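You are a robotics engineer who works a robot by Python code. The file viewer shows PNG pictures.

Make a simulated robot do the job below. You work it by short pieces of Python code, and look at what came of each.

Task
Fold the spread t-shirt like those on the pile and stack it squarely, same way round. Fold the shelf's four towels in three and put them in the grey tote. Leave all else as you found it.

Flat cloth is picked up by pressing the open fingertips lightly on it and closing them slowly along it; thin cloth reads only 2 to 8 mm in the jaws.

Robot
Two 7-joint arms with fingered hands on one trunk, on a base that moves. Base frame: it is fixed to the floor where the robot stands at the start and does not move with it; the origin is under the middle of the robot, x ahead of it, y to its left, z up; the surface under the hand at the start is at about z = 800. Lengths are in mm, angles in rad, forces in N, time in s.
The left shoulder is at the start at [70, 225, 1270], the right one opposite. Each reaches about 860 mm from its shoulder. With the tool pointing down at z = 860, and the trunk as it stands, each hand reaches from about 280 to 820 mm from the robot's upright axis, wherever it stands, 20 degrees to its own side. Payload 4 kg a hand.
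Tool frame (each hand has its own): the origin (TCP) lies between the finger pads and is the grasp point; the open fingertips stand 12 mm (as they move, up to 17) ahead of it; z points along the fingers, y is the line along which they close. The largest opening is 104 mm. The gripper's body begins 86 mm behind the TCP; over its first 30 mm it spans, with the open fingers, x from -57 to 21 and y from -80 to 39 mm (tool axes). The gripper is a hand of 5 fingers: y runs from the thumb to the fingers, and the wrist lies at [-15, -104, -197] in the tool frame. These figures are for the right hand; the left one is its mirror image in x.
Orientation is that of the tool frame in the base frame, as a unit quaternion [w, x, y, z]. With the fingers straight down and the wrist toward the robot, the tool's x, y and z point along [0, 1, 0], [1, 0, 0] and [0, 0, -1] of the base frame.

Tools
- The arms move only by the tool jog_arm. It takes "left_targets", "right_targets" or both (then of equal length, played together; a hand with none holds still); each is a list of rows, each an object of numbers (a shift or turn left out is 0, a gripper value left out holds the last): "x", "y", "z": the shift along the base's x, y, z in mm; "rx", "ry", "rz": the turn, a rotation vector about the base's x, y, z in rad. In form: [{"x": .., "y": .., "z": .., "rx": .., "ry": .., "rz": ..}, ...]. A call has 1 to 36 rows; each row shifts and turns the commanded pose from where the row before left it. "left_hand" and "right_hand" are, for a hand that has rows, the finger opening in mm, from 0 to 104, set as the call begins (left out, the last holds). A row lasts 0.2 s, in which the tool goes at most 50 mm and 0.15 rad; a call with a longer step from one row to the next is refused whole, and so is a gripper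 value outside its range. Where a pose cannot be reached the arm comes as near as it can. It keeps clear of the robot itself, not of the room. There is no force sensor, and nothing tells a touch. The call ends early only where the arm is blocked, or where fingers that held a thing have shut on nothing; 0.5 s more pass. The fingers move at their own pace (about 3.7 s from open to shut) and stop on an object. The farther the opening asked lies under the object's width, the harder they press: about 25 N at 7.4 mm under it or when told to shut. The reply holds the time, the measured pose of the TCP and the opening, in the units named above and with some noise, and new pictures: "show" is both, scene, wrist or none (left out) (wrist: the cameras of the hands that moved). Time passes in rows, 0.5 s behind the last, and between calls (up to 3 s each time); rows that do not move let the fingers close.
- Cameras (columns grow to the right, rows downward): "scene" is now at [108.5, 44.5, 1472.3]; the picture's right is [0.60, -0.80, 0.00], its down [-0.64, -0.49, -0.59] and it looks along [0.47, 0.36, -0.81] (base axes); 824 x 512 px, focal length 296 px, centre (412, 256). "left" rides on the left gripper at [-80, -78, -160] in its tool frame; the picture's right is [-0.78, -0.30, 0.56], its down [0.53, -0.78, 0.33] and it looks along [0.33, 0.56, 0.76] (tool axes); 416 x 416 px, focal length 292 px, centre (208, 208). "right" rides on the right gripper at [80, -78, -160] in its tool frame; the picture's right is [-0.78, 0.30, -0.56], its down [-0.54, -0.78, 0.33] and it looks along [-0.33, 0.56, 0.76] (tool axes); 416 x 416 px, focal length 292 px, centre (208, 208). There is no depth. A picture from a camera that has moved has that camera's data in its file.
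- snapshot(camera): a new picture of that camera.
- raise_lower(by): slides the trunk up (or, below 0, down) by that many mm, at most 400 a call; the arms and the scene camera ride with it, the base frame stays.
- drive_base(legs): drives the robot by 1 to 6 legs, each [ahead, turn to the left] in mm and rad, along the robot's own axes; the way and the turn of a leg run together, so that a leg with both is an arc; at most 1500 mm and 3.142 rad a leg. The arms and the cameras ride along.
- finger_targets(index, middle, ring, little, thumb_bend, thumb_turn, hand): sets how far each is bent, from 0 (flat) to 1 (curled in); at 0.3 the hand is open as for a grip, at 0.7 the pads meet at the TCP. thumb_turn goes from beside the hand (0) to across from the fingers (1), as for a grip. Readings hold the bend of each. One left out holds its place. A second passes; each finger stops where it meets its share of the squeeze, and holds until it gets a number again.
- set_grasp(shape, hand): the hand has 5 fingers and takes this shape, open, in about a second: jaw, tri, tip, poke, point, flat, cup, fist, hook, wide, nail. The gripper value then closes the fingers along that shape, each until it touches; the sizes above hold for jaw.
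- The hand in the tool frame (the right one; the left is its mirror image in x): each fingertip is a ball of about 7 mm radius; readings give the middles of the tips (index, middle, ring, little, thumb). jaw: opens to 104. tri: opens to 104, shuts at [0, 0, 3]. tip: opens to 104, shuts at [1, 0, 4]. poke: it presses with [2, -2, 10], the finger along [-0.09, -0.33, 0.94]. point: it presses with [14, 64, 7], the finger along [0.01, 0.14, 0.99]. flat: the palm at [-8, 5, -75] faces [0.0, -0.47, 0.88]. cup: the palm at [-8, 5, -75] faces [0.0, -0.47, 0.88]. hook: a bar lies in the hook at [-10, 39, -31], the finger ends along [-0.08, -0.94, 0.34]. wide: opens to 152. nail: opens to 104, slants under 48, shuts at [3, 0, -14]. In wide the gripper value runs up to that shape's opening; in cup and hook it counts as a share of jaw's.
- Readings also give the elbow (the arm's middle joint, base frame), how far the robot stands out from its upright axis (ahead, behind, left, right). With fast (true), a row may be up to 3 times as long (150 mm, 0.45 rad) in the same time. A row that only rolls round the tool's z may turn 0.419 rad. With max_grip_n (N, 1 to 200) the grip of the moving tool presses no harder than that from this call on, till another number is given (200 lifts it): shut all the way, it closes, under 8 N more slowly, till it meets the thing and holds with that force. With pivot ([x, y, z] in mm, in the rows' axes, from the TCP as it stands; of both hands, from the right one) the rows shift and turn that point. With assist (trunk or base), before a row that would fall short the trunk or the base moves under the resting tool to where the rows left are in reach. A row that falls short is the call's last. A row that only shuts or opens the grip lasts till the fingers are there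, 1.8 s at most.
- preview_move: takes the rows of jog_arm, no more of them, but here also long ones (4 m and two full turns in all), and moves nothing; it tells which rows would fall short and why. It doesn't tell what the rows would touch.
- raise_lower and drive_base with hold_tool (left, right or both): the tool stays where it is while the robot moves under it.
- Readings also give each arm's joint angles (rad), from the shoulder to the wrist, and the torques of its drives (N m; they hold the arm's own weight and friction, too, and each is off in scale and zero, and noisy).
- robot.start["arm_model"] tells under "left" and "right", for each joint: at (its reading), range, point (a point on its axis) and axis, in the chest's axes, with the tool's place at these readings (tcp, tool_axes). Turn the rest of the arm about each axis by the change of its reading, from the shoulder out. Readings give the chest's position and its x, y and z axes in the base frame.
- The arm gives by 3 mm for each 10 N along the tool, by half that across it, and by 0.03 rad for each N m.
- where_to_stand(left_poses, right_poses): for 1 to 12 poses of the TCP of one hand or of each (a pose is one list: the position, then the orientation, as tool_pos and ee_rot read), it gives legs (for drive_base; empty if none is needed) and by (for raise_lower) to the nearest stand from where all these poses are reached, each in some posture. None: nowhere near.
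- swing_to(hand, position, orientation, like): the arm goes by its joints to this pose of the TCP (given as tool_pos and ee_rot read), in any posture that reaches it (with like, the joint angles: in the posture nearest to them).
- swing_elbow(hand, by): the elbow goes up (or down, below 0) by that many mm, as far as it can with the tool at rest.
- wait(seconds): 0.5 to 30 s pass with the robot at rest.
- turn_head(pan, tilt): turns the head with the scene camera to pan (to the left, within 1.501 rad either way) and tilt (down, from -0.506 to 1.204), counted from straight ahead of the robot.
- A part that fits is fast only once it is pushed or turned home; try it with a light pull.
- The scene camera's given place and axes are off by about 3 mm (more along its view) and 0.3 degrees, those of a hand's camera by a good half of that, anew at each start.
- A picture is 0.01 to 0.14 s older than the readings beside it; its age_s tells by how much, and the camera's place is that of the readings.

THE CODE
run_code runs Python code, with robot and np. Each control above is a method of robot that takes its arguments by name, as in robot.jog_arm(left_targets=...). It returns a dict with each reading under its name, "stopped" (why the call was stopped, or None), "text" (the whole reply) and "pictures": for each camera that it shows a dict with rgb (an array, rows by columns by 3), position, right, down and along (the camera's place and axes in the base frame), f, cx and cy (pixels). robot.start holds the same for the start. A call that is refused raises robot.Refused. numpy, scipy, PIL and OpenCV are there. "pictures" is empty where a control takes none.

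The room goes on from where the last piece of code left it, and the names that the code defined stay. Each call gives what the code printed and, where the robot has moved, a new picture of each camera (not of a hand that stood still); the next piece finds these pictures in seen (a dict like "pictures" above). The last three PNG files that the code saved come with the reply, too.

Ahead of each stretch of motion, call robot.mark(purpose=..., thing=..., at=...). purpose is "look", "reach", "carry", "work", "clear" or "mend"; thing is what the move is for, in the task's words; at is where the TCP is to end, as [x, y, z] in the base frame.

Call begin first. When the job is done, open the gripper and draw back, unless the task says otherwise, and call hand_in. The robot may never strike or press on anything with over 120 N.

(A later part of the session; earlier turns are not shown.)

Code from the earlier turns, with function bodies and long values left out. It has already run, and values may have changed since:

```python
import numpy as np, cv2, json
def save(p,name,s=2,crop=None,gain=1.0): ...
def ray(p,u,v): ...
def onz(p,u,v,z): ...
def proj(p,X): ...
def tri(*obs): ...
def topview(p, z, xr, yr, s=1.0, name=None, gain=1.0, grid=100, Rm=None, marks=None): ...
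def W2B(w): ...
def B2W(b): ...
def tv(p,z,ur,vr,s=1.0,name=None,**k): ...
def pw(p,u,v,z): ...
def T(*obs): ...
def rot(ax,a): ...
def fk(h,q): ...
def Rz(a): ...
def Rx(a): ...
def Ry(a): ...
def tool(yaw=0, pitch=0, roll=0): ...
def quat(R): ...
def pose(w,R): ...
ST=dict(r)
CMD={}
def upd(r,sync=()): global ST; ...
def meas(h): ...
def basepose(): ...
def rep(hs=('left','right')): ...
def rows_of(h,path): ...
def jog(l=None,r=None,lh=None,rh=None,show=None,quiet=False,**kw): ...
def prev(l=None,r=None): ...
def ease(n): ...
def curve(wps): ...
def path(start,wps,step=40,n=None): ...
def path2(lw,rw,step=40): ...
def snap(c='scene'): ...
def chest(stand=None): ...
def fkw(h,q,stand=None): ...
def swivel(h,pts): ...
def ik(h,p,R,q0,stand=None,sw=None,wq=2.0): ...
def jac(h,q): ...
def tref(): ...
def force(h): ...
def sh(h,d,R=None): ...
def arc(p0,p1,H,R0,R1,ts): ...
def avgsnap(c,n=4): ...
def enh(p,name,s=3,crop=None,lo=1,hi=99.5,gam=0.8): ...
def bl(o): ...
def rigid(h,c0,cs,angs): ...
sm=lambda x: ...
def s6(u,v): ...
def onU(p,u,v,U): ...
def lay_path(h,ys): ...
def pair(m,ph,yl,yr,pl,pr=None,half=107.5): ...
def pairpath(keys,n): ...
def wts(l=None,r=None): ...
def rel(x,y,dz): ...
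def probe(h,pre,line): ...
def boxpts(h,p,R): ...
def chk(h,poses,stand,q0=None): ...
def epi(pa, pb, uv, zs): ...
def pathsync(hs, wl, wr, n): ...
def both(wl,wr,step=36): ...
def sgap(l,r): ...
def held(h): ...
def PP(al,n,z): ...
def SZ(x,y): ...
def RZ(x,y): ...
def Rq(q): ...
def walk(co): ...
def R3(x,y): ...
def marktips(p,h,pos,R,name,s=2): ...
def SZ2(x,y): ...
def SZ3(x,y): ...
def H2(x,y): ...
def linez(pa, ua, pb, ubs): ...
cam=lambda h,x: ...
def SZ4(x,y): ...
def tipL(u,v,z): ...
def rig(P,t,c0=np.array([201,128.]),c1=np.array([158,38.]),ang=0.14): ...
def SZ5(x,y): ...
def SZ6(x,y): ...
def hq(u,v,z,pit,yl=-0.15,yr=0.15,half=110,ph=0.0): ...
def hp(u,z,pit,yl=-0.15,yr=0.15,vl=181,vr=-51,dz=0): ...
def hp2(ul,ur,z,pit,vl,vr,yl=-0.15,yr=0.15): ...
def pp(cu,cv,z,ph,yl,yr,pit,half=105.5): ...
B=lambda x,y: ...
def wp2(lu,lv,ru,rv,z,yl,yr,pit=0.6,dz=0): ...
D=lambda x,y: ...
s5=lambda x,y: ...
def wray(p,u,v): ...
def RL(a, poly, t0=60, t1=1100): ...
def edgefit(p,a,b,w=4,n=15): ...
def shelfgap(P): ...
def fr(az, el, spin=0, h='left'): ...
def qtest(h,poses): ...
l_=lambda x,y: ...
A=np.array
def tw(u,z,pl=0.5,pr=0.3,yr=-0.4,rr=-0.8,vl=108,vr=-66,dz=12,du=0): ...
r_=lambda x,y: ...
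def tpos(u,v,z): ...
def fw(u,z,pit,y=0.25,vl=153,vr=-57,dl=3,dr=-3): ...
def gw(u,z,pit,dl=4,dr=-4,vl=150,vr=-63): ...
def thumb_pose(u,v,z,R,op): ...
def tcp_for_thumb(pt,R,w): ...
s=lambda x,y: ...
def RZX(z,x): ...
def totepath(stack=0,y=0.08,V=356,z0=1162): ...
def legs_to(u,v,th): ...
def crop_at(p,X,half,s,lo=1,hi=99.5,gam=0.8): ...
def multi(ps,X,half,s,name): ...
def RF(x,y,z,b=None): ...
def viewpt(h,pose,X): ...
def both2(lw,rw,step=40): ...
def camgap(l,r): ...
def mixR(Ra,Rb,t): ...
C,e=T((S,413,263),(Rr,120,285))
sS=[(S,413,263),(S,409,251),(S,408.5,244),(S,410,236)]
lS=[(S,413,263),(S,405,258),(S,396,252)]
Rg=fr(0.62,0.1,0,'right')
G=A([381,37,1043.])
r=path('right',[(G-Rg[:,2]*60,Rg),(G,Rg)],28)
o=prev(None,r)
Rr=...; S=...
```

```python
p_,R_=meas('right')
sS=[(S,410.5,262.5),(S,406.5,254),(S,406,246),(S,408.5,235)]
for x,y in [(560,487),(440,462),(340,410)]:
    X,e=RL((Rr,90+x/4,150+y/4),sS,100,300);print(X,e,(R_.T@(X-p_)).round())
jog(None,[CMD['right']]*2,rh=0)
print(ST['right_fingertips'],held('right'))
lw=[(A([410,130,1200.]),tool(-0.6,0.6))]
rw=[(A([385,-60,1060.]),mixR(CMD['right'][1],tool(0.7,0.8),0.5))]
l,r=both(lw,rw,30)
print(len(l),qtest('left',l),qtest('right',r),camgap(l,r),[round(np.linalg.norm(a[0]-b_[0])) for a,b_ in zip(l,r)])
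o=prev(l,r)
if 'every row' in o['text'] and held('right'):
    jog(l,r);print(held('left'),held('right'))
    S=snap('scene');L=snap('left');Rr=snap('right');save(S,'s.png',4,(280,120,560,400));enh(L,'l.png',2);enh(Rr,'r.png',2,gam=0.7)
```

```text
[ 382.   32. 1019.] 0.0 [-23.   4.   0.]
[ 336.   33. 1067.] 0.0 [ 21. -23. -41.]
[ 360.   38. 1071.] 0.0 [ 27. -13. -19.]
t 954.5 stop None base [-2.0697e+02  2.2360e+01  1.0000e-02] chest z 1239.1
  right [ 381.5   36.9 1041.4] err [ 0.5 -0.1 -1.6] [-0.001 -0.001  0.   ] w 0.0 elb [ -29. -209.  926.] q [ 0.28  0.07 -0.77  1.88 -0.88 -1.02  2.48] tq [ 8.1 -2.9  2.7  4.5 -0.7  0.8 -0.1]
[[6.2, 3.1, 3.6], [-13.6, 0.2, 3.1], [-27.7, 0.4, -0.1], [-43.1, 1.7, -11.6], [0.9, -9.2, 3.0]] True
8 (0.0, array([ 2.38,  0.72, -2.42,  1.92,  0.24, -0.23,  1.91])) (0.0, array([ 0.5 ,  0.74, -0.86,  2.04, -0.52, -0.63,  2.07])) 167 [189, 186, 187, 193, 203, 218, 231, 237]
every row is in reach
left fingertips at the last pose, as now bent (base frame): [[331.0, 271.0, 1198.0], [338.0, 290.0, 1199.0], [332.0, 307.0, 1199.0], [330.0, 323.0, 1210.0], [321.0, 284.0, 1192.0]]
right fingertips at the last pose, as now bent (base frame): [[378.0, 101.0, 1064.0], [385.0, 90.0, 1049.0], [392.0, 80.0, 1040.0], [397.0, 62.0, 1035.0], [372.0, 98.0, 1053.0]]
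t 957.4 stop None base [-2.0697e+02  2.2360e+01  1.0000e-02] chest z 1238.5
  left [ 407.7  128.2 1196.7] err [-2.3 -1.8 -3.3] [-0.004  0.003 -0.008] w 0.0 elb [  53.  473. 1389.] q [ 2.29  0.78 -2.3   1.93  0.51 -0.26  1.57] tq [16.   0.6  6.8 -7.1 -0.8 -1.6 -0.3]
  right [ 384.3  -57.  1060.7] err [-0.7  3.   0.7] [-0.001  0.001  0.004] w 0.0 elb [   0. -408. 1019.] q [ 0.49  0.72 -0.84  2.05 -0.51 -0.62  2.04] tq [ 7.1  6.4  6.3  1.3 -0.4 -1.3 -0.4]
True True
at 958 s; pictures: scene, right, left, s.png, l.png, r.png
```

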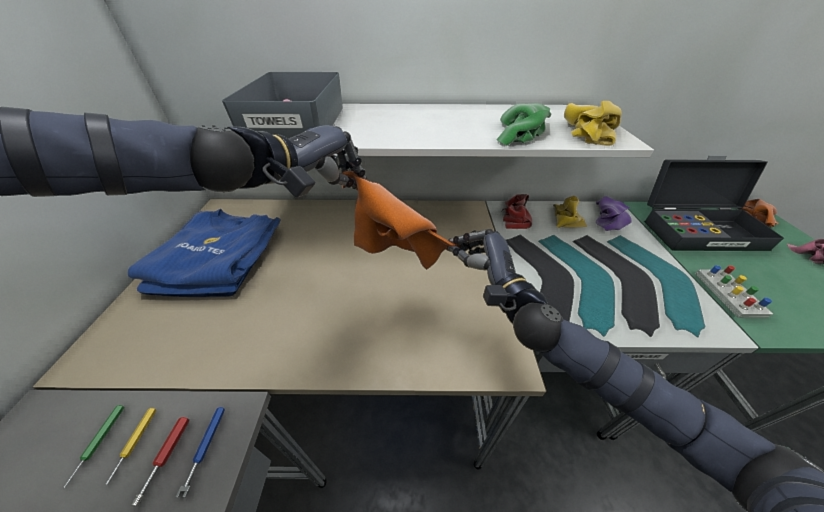

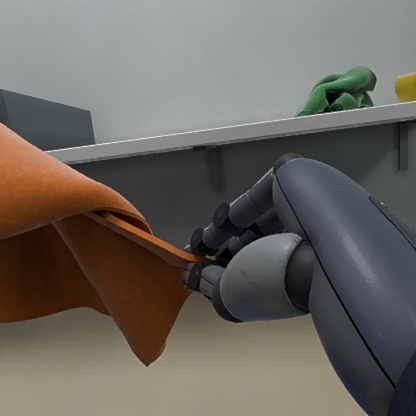

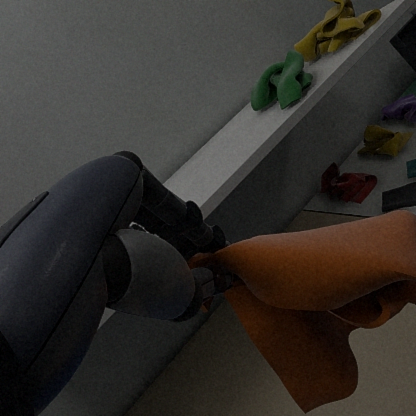

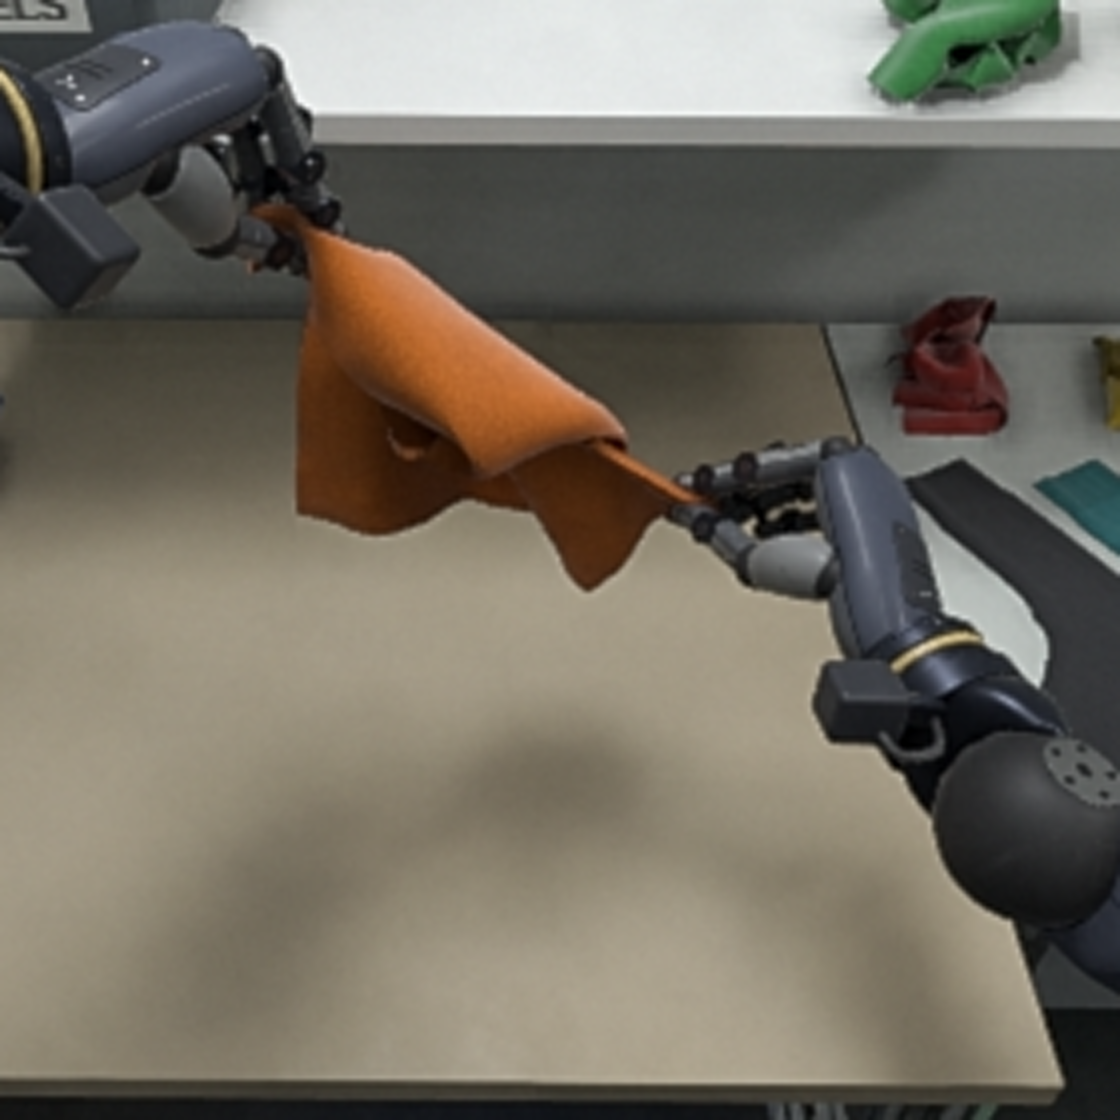

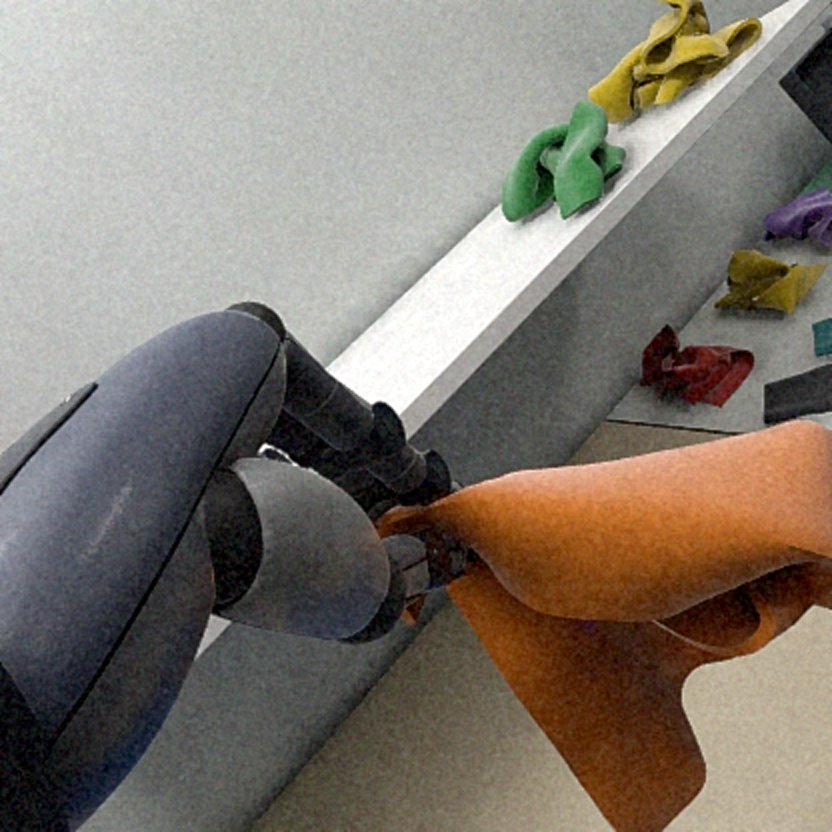

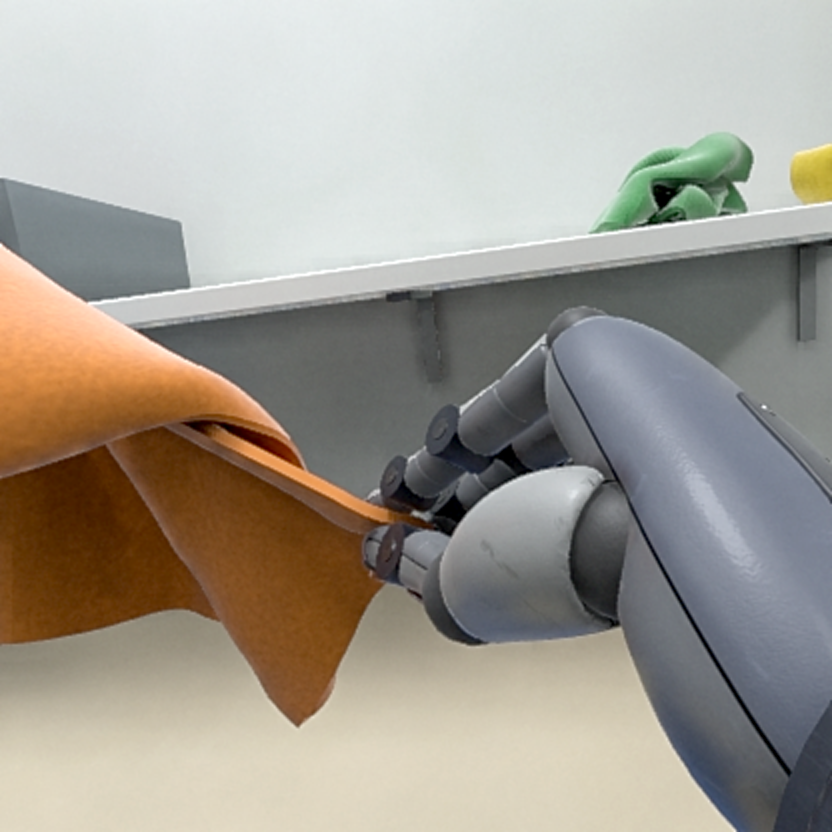

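```python
robot.mark(purpose='mend',thing='orange towel',at=list(W2B([390,-30,1240])))
pl,Rl=CMD['left'];pr,Rr_=CMD['right']
jog([(pl+A([-2,-6,-6]),Rl)],[(pr+A([0,6,12]),Rr_)],quiet=True)
pl,Rl=CMD['left'];pr,Rr_=CMD['right']
Rp=fr(-1.0,0.1,0,'left')
lw=[(pl+A([-10,35,15]),Rl),(A([370,215,1150.]),mixR(Rl,Rp,0.5)),(A([320,180,1060.]),Rp)]
rw=[(pr+A([0,5,45]),mixR(Rr_,tool(0.3,0.5),0.25)),(A([388,-40,1180.]),mixR(Rr_,tool(0.3,0.5),0.65)),(A([390,-30,1240.]),tool(0.3,0.5))]
l,r=both(lw,rw,40)
print(len(l),qtest('left',l),qtest('right',r),camgap(l,r))
o=prev(l,r)
if 'every row' in o['text']:
    jog([CMD['left']],None,lh=40,quiet=True)
    jog(l,r)
    o=robot.wait(seconds=2.5);upd(o);print(held('right'))
    S=snap('scene');L=snap('left');Rr=snap('right');save(S,'s.png',4,(280,120,560,400));enh(L,'l.png',2);enh(Rr,'r.png',2,gam=0.7)
```

```text
15 (0.1, array([ 0.36,  1.07, -0.83,  2.23, -0.51, -0.6 ,  3.  ])) (0.0, array([ 1.54,  0.62, -1.13,  1.97,  0.75, -1.34,  1.  ])) 265
every row is in reach
left fingertips at the last pose, as now bent (base frame): [[232.0, 292.0, 1067.0], [230.0, 293.0, 1048.0], [222.0, 291.0, 1032.0], [212.0, 301.0, 1018.0], [221.0, 281.0, 1059.0]]
right fingertips at the last pose, as now bent (base frame): [[371.0, 133.0, 1236.0], [379.0, 114.0, 1235.0], [389.0, 103.0, 1239.0], [395.0, 89.0, 1250.0], [366.0, 123.0, 1233.0]]
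t 965.1 stop None base [-2.0697e+02  2.2360e+01  1.0000e-02] chest z 1239.2
  left [ 320.2  181.1 1059.9] err [ 0.2  1.1 -0.1] [ 0.001 -0.002  0.003] w 41.0 elb [ -70.  532. 1084.] q [ 0.35  1.07 -0.83  2.22 -0.52 -0.6   3.01] tq [ 8.   7.6  5.4  4.3 -0.7  0.1 -0.1]
  right [ 390.5  -30.2 1238.6] err [ 0.5 -0.2 -1.4] [ 0.003 -0.003 -0.004] w 0.0 elb [ 144. -379. 1246.] q [ 1.57  0.63 -1.17  1.98  0.74 -1.32  1.02] tq [11.8 -0.6  7.8 -0.2 -0.8  0.8 -0. ]
True
at 968 s; pictures: scene, right, left, s.png, l.png, r.png
```

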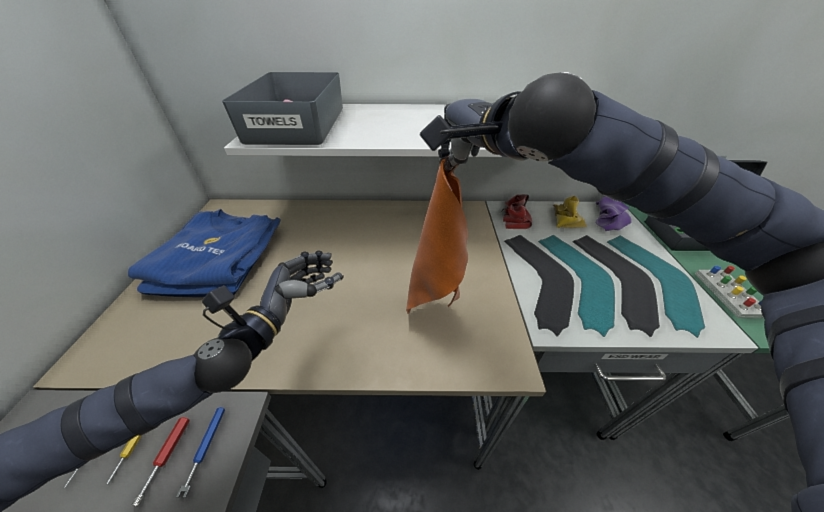

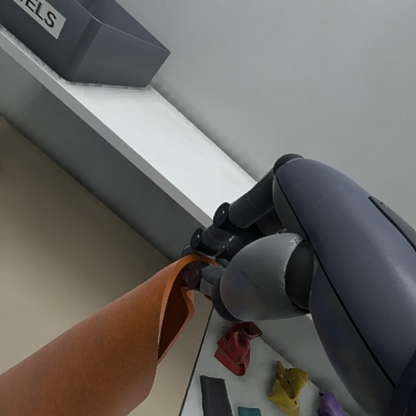

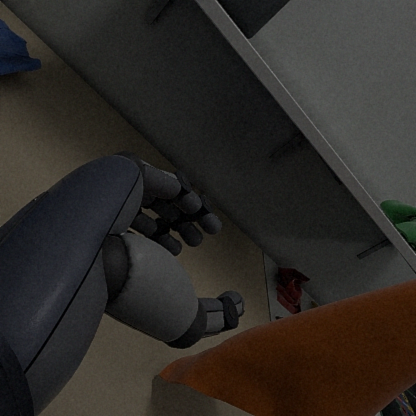

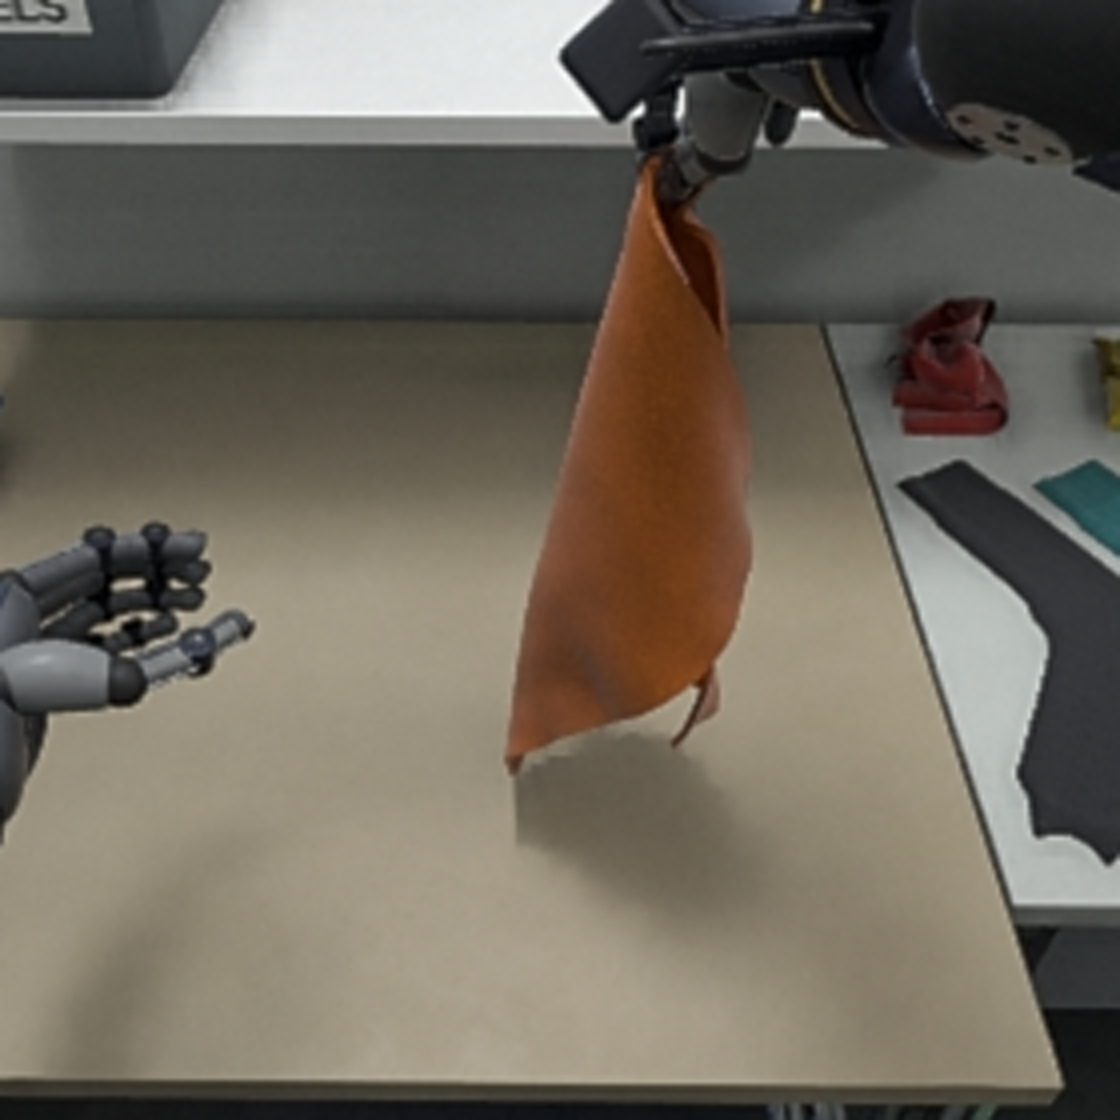

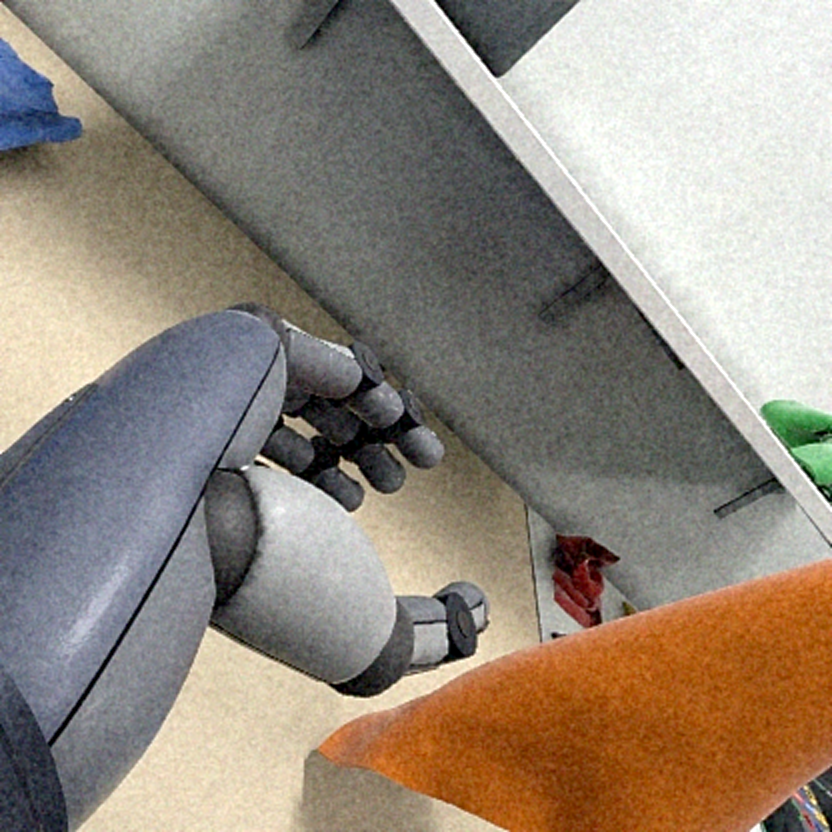

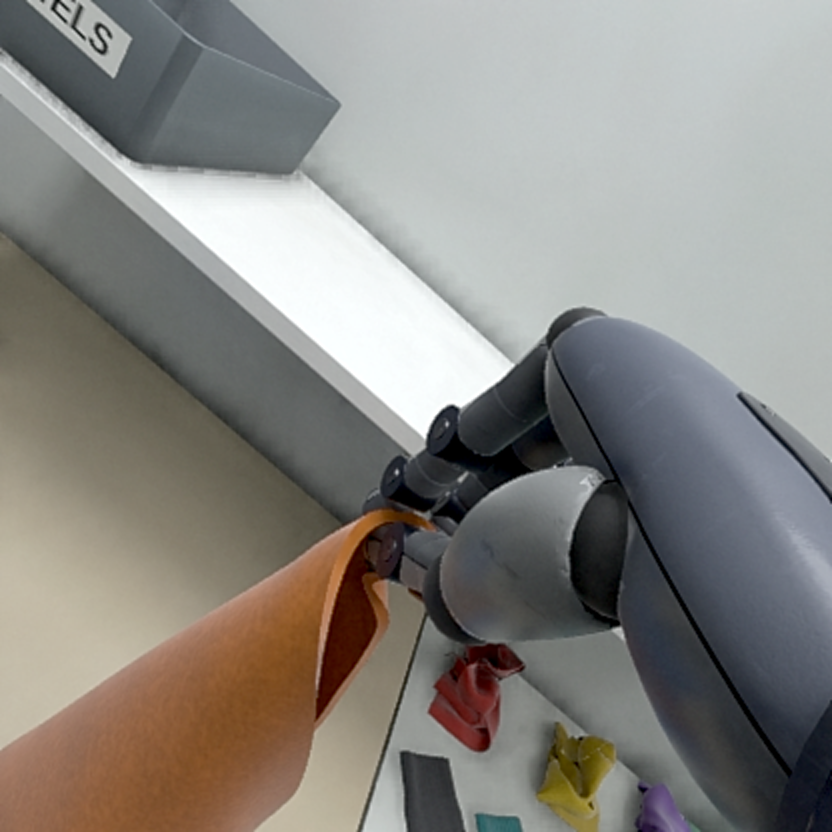

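```python
S=avgsnap('scene',2);Rr=avgsnap('right',2)
enh(S,'s.png',7,(395,150,490,325),gam=0.7);enh(Rr,'r.png',5,(60,240,240,416),gam=0.7)
pr=meas('right')[0]
o_,d=wray(Rr,152,390)
for t in range(200,400,25): X=o_+d*t;print(t,X.round(),round(np.linalg.norm(X-pr)),np.round(proj(S,W2B(X)),1))
print('A',T((S,408,311),(L,159,374)))
print(ST['text'][ST['text'].find('joints allow')-10:][:200])
```

```text
200 [ 338.  -52. 1185.] 78 [460.  206.4]
225 [ 352.  -59. 1165.] 88 [462.  211.6]
250 [ 366.  -66. 1146.] 103 [463.8 216.3]
275 [ 380.  -73. 1126.] 121 [465.4 220.6]
300 [ 394.  -80. 1107.] 141 [466.9 224.5]
325 [ 408.  -88. 1087.] 163 [468.3 228.2]
350 [ 421.  -95. 1067.] 185 [469.6 231.6]
375 [ 435. -102. 1048.] 209 [470.8 234.7]
A (array([401. ,  38.1, 811.9]), [2.3, 2.3])
002, 0.749]
at 968 s; pictures: s.png, r.png
```

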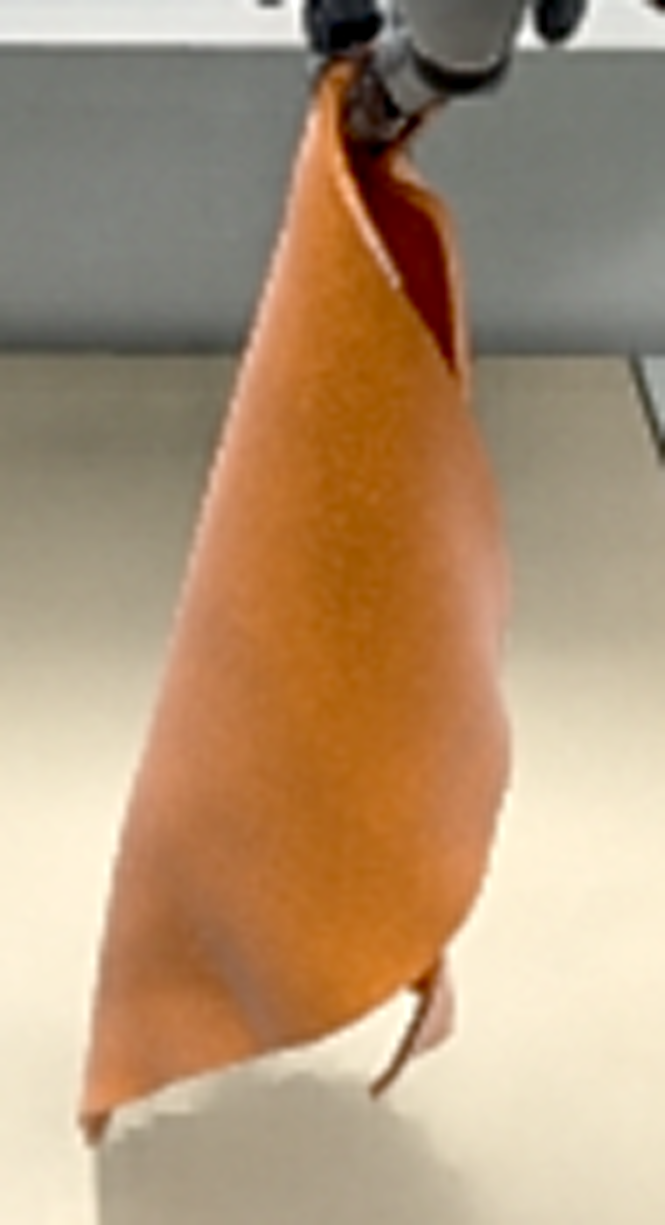

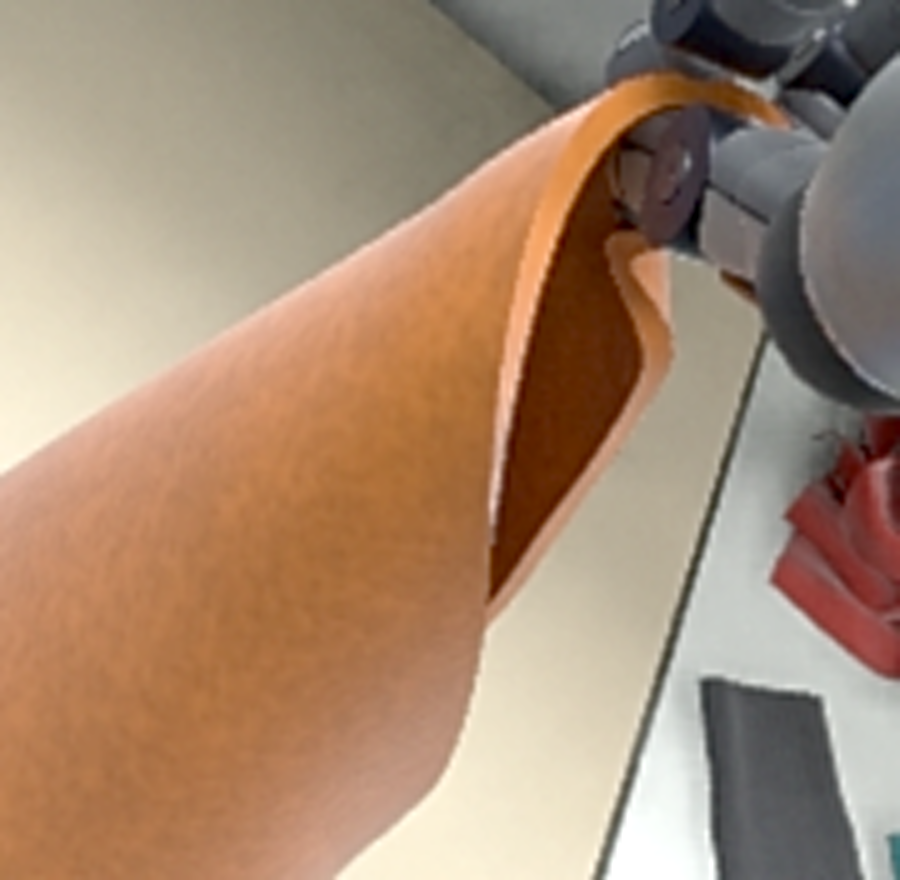

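```python
for yw,pt,P in [(2.0,0.2,[340,-20,1245]),(2.4,0.1,[320,-20,1245]),(2.8,0.0,[300,-20,1245])]:
    r=path('right',[(A([365,-25,1245.]),tool(1.2,0.4)),(A(P,float),tool(yw,pt))],42)
    print(yw,len(r),qtest('right',r));prev(None,r)
print(qtest('left',path('left',[(A([320,130,1050.]),tool(-0.65,0,1.2))],40)))
print(tool(-0.65,0,1.2).round(2),fr(-1.0,0.1,0,'left').round(2))
```

```text
2.0 14 (0.0, array([ 1.6 ,  0.31, -0.93,  1.02,  2.07, -1.8 , -1.03]))
every row is in reach
right fingertips at the last pose, as now bent (base frame): [[312.0, 112.0, 1240.0], [330.0, 123.0, 1241.0], [340.0, 134.0, 1244.0], [350.0, 145.0, 1256.0], [324.0, 109.0, 1241.0]]
2.4 17 (0.0, array([ 1.73,  0.21, -1.15,  0.86,  2.22, -2.01, -1.37]))
every row is in reach
right fingertips at the last pose, as now bent (base frame): [[296.0, 101.0, 1239.0], [307.0, 118.0, 1241.0], [312.0, 133.0, 1244.0], [316.0, 147.0, 1256.0], [307.0, 103.0, 1241.0]]
2.8 21 (0.1, array([ 2.04,  0.14, -1.82,  0.87,  2.65, -2.01, -1.89]))
every row is in reach
right fingertips at the last pose, as now bent (base frame): [[280.0, 91.0, 1238.0], [284.0, 111.0, 1240.0], [282.0, 126.0, 1243.0], [279.0, 141.0, 1255.0], [290.0, 98.0, 1241.0]]
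(0.0, array([ 1.14,  0.83, -1.3 ,  1.39, -0.55,  1.01,  2.97]))
[[ 0.22  0.8  -0.56]
 [ 0.29 -0.61 -0.74]
 [-0.93  0.   -0.36]] [[-0.05  0.84  0.54]
 [ 0.08  0.54 -0.84]
 [-1.    0.   -0.1 ]]
at 968 s; pictures: scene
```

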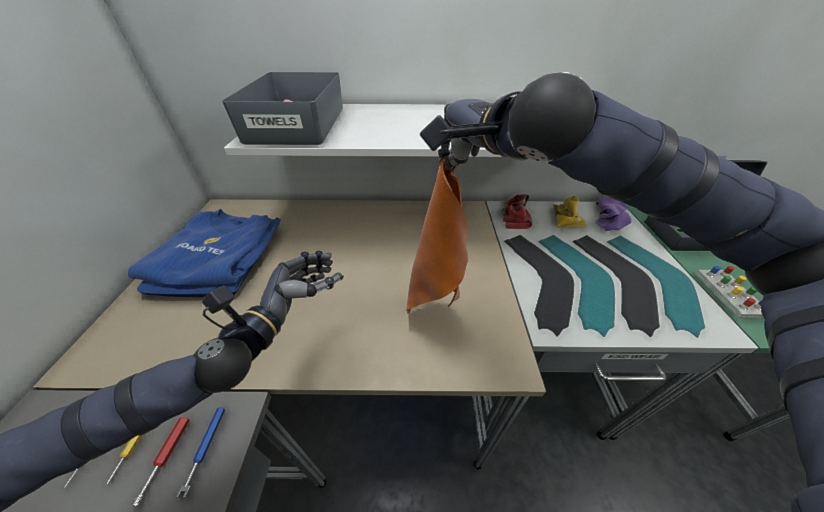

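```python
robot.mark(purpose='reach',thing='orange towel',at=list(W2B([350,40,1050])))
r=path('right',[(A([365,-25,1248.]),tool(1.2,0.4)),(A([340,-20,1248.]),tool(2.0,0.25))],42)
jog(None,r)
o=robot.wait(seconds=2.5);upd(o);print(held('right'))
S=snap('scene');L=snap('left');Rr=snap('right');save(S,'s.png',4,(300,120,580,400));enh(L,'l.png',2);enh(Rr,'r.png',2,gam=0.7)
```

```text
t 971.0 stop None base [-2.0697e+02  2.2360e+01  1.0000e-02] chest z 1236.5
  right [ 340.5  -19.9 1246.4] err [ 0.5  0.1 -1.6] [ 0.002 -0.    -0.   ] w 0.0 elb [ 184. -288. 1259.] q [ 1.6   0.32 -0.95  1.    2.13 -1.78 -1.04] tq [14.3 -0.4  6.7  1.   0.6  0.5 -0.1]
True
at 974 s; pictures: scene, right, s.png, l.png, r.png
```

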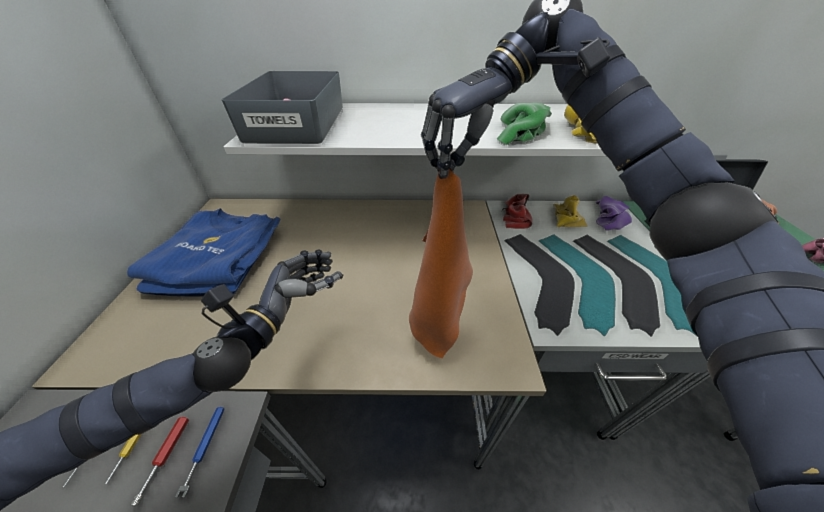

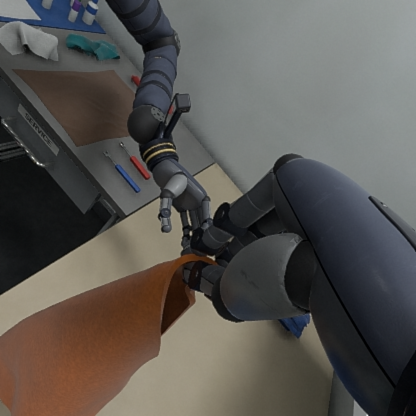

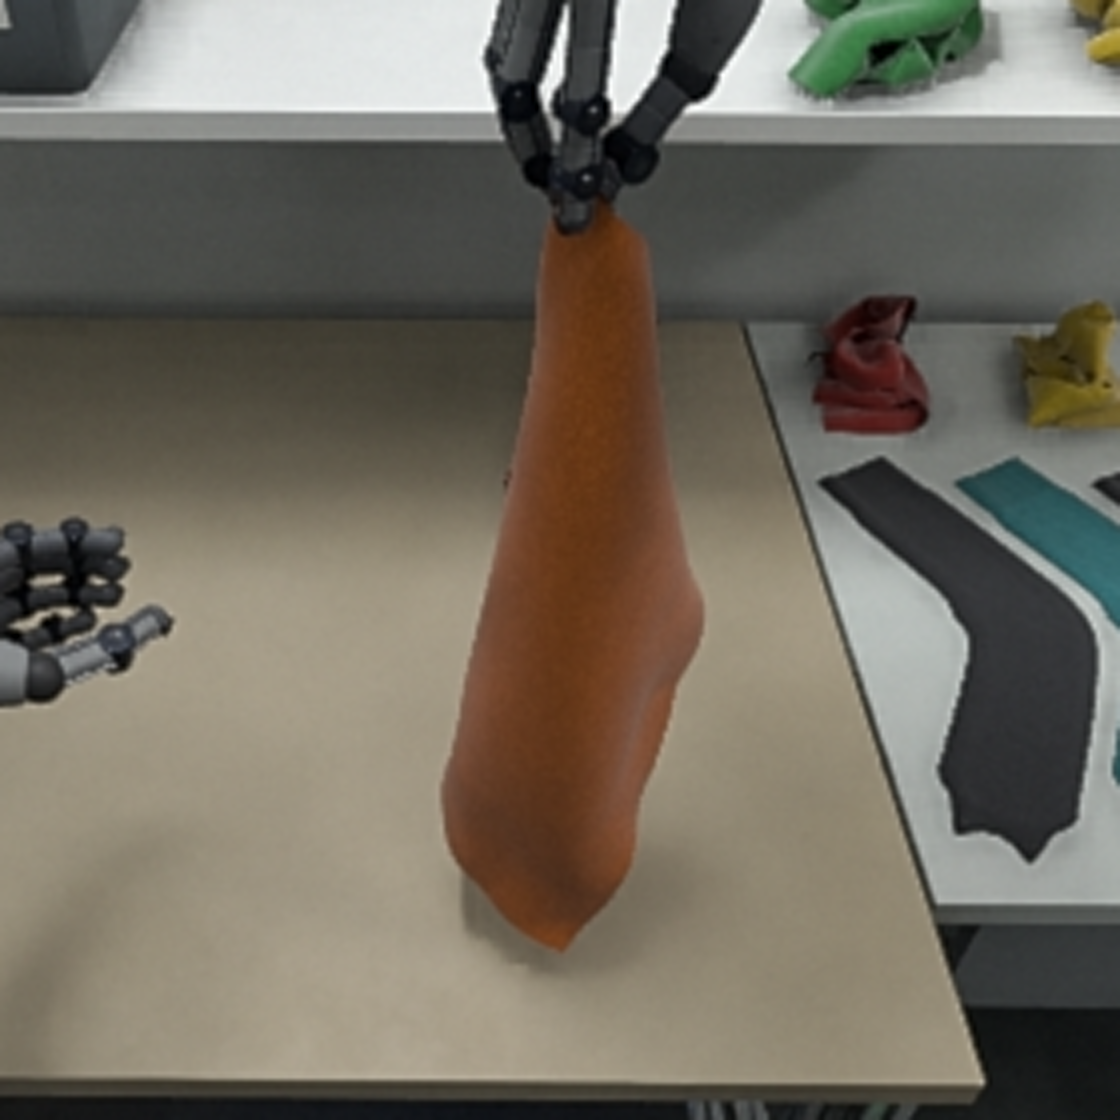

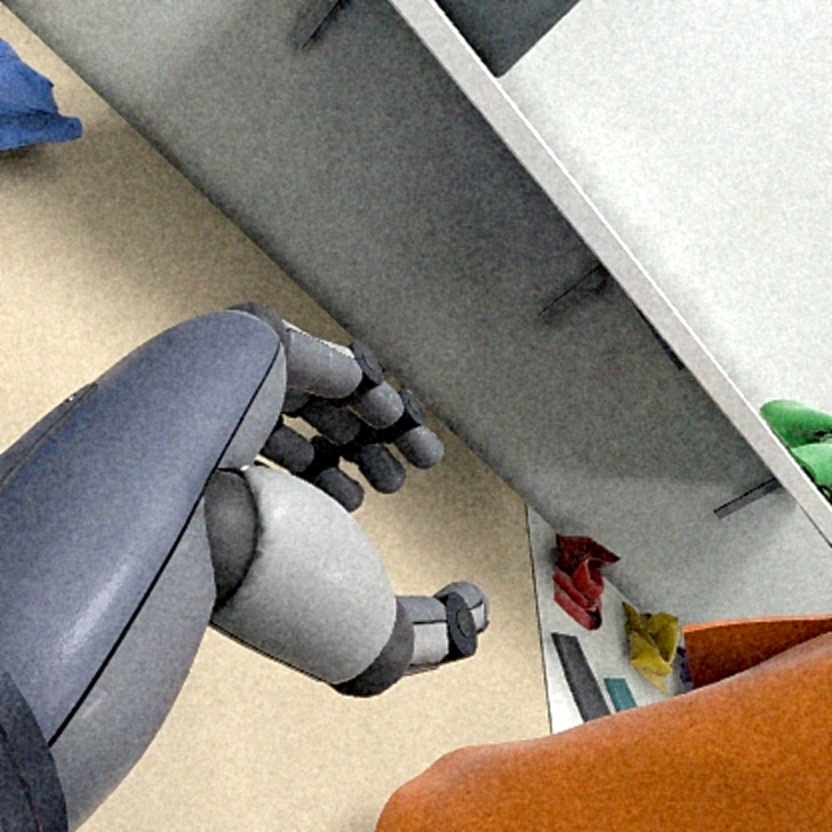

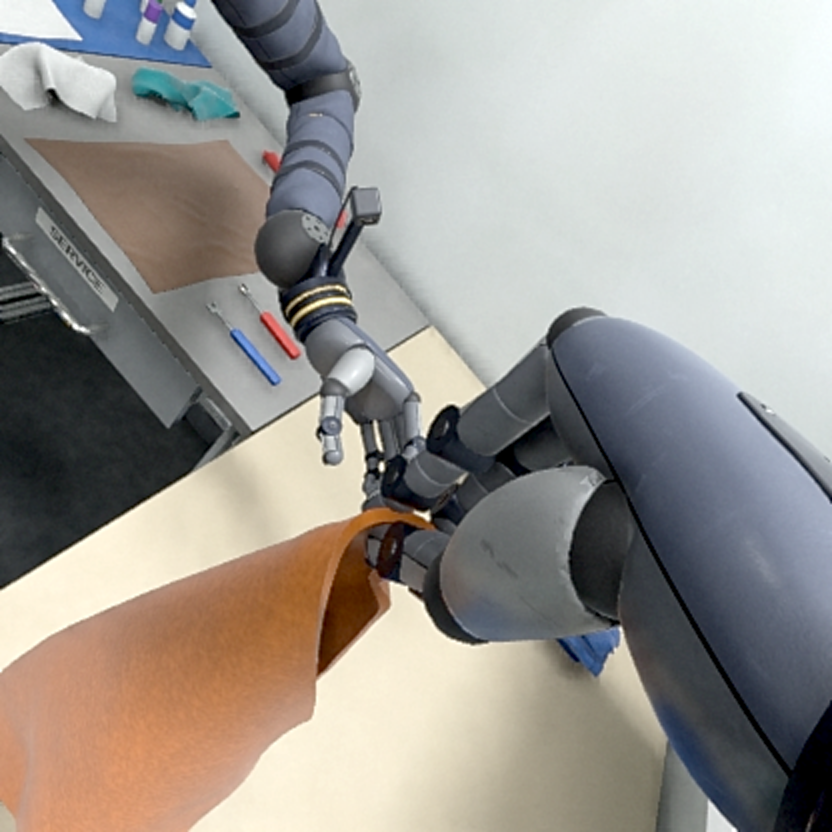

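```python
S=snap('scene');L=snap('left');Rr=snap('right')
enh(L,'l.png',8,(316,280,416,380));enh(Rr,'r.png',6,(80,290,210,416),gam=0.7);multi([S],[390,-5,1045],25,12,'s.png')
```

```text
(402, 223) [ -74.   24. 1454.]
at 976 s; pictures: l.png, r.png, s.png
```

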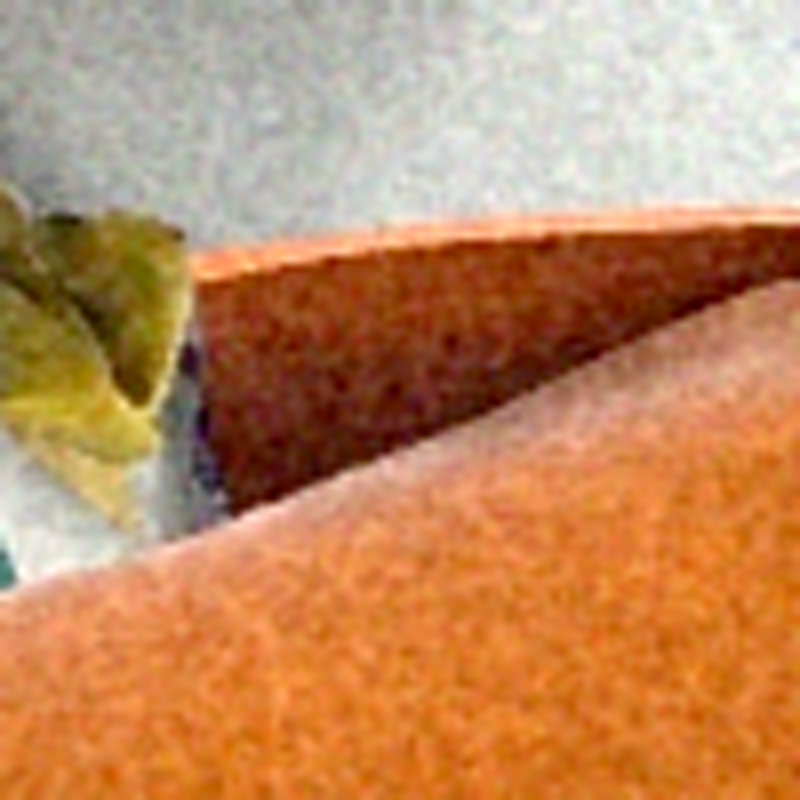

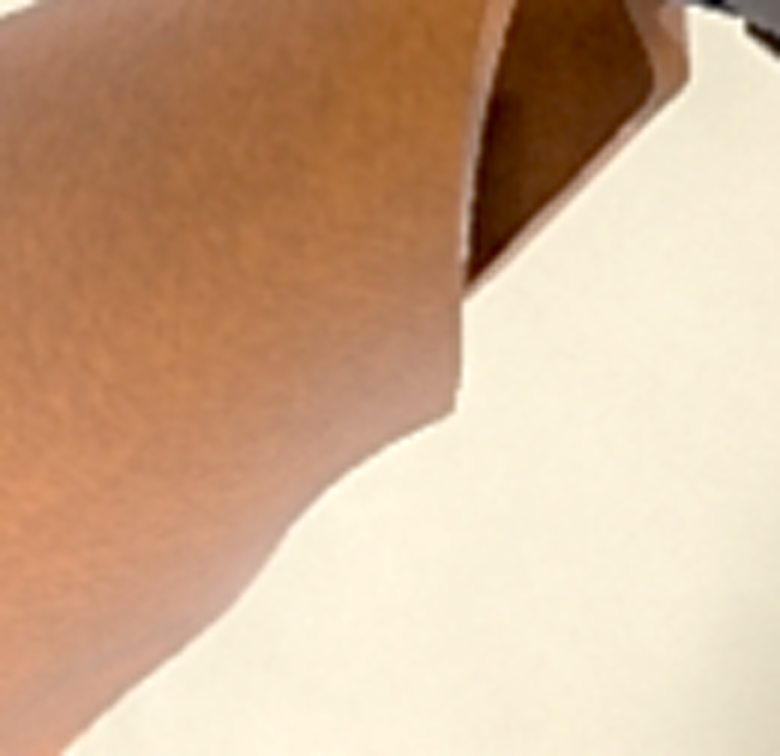

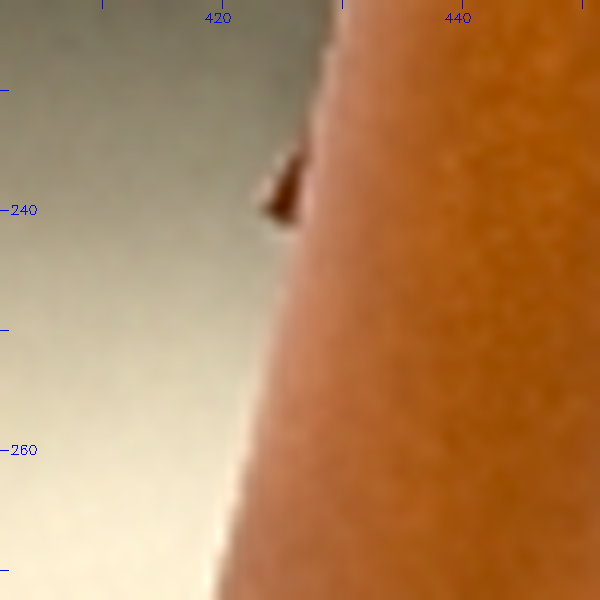

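```python
C,e=T((S,423,239.8),(L,339.5,313),(Rr,155.5,358));print(C,e,np.linalg.norm(C-meas('right')[0]))
sR=[(Rr,80+x/6,290+y/6) for x,y in [(455,410),(463,300),(472,170),(497,20)]]
lR=[(Rr,80+x/6,290+y/6) for x,y in [(455,410),(380,450),(310,500),(240,600)]]
print([RL((L,316+x/8,280+y/8),sR,200,500) for x,y in [(350,240),(550,222),(780,215)]])
print([RL((L,316+x/8,280+y/8),lR,200,500) for x,y in [(210,400),(230,510)]])
```

```text
[ 397.5    5.7 1066.8] [4.4, 4.0, 7.8] 189.95570572282404
[(array([ 369.,   26., 1093.]), 4.2), (array([ 368.,   16., 1111.]), 1.2), (array([ 377.,   -9., 1130.]), 0.0)]
[(array([ 399.,  -27., 1052.]), 0.1), (array([ 388.,  -35., 1047.]), 12.4)]
at 976 s; pictures: none, as the robot has not moved
```

```python
print(T((S,423,239.8),(L,339.5,313)),T((L,339.5,313),(Rr,155.5,358)))
o=robot.wait(seconds=1);upd(o)
S=snap('scene');L=snap('left');Rr=snap('right')
enh(L,'l.png',8,(316,280,416,380));enh(Rr,'r.png',6,(80,290,210,416),gam=0.7);multi([S],[390,-5,1045],25,12,'s.png')
```

```text
(array([ 392.3,    5. , 1066.5]), [0.7, 0.7]) (array([ 398.7,    5.9, 1069.1]), [5.7, 5.7])
(402, 223) [ -74.   24. 1454.]
at 977 s; pictures: scene, l.png, r.png, s.png
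```

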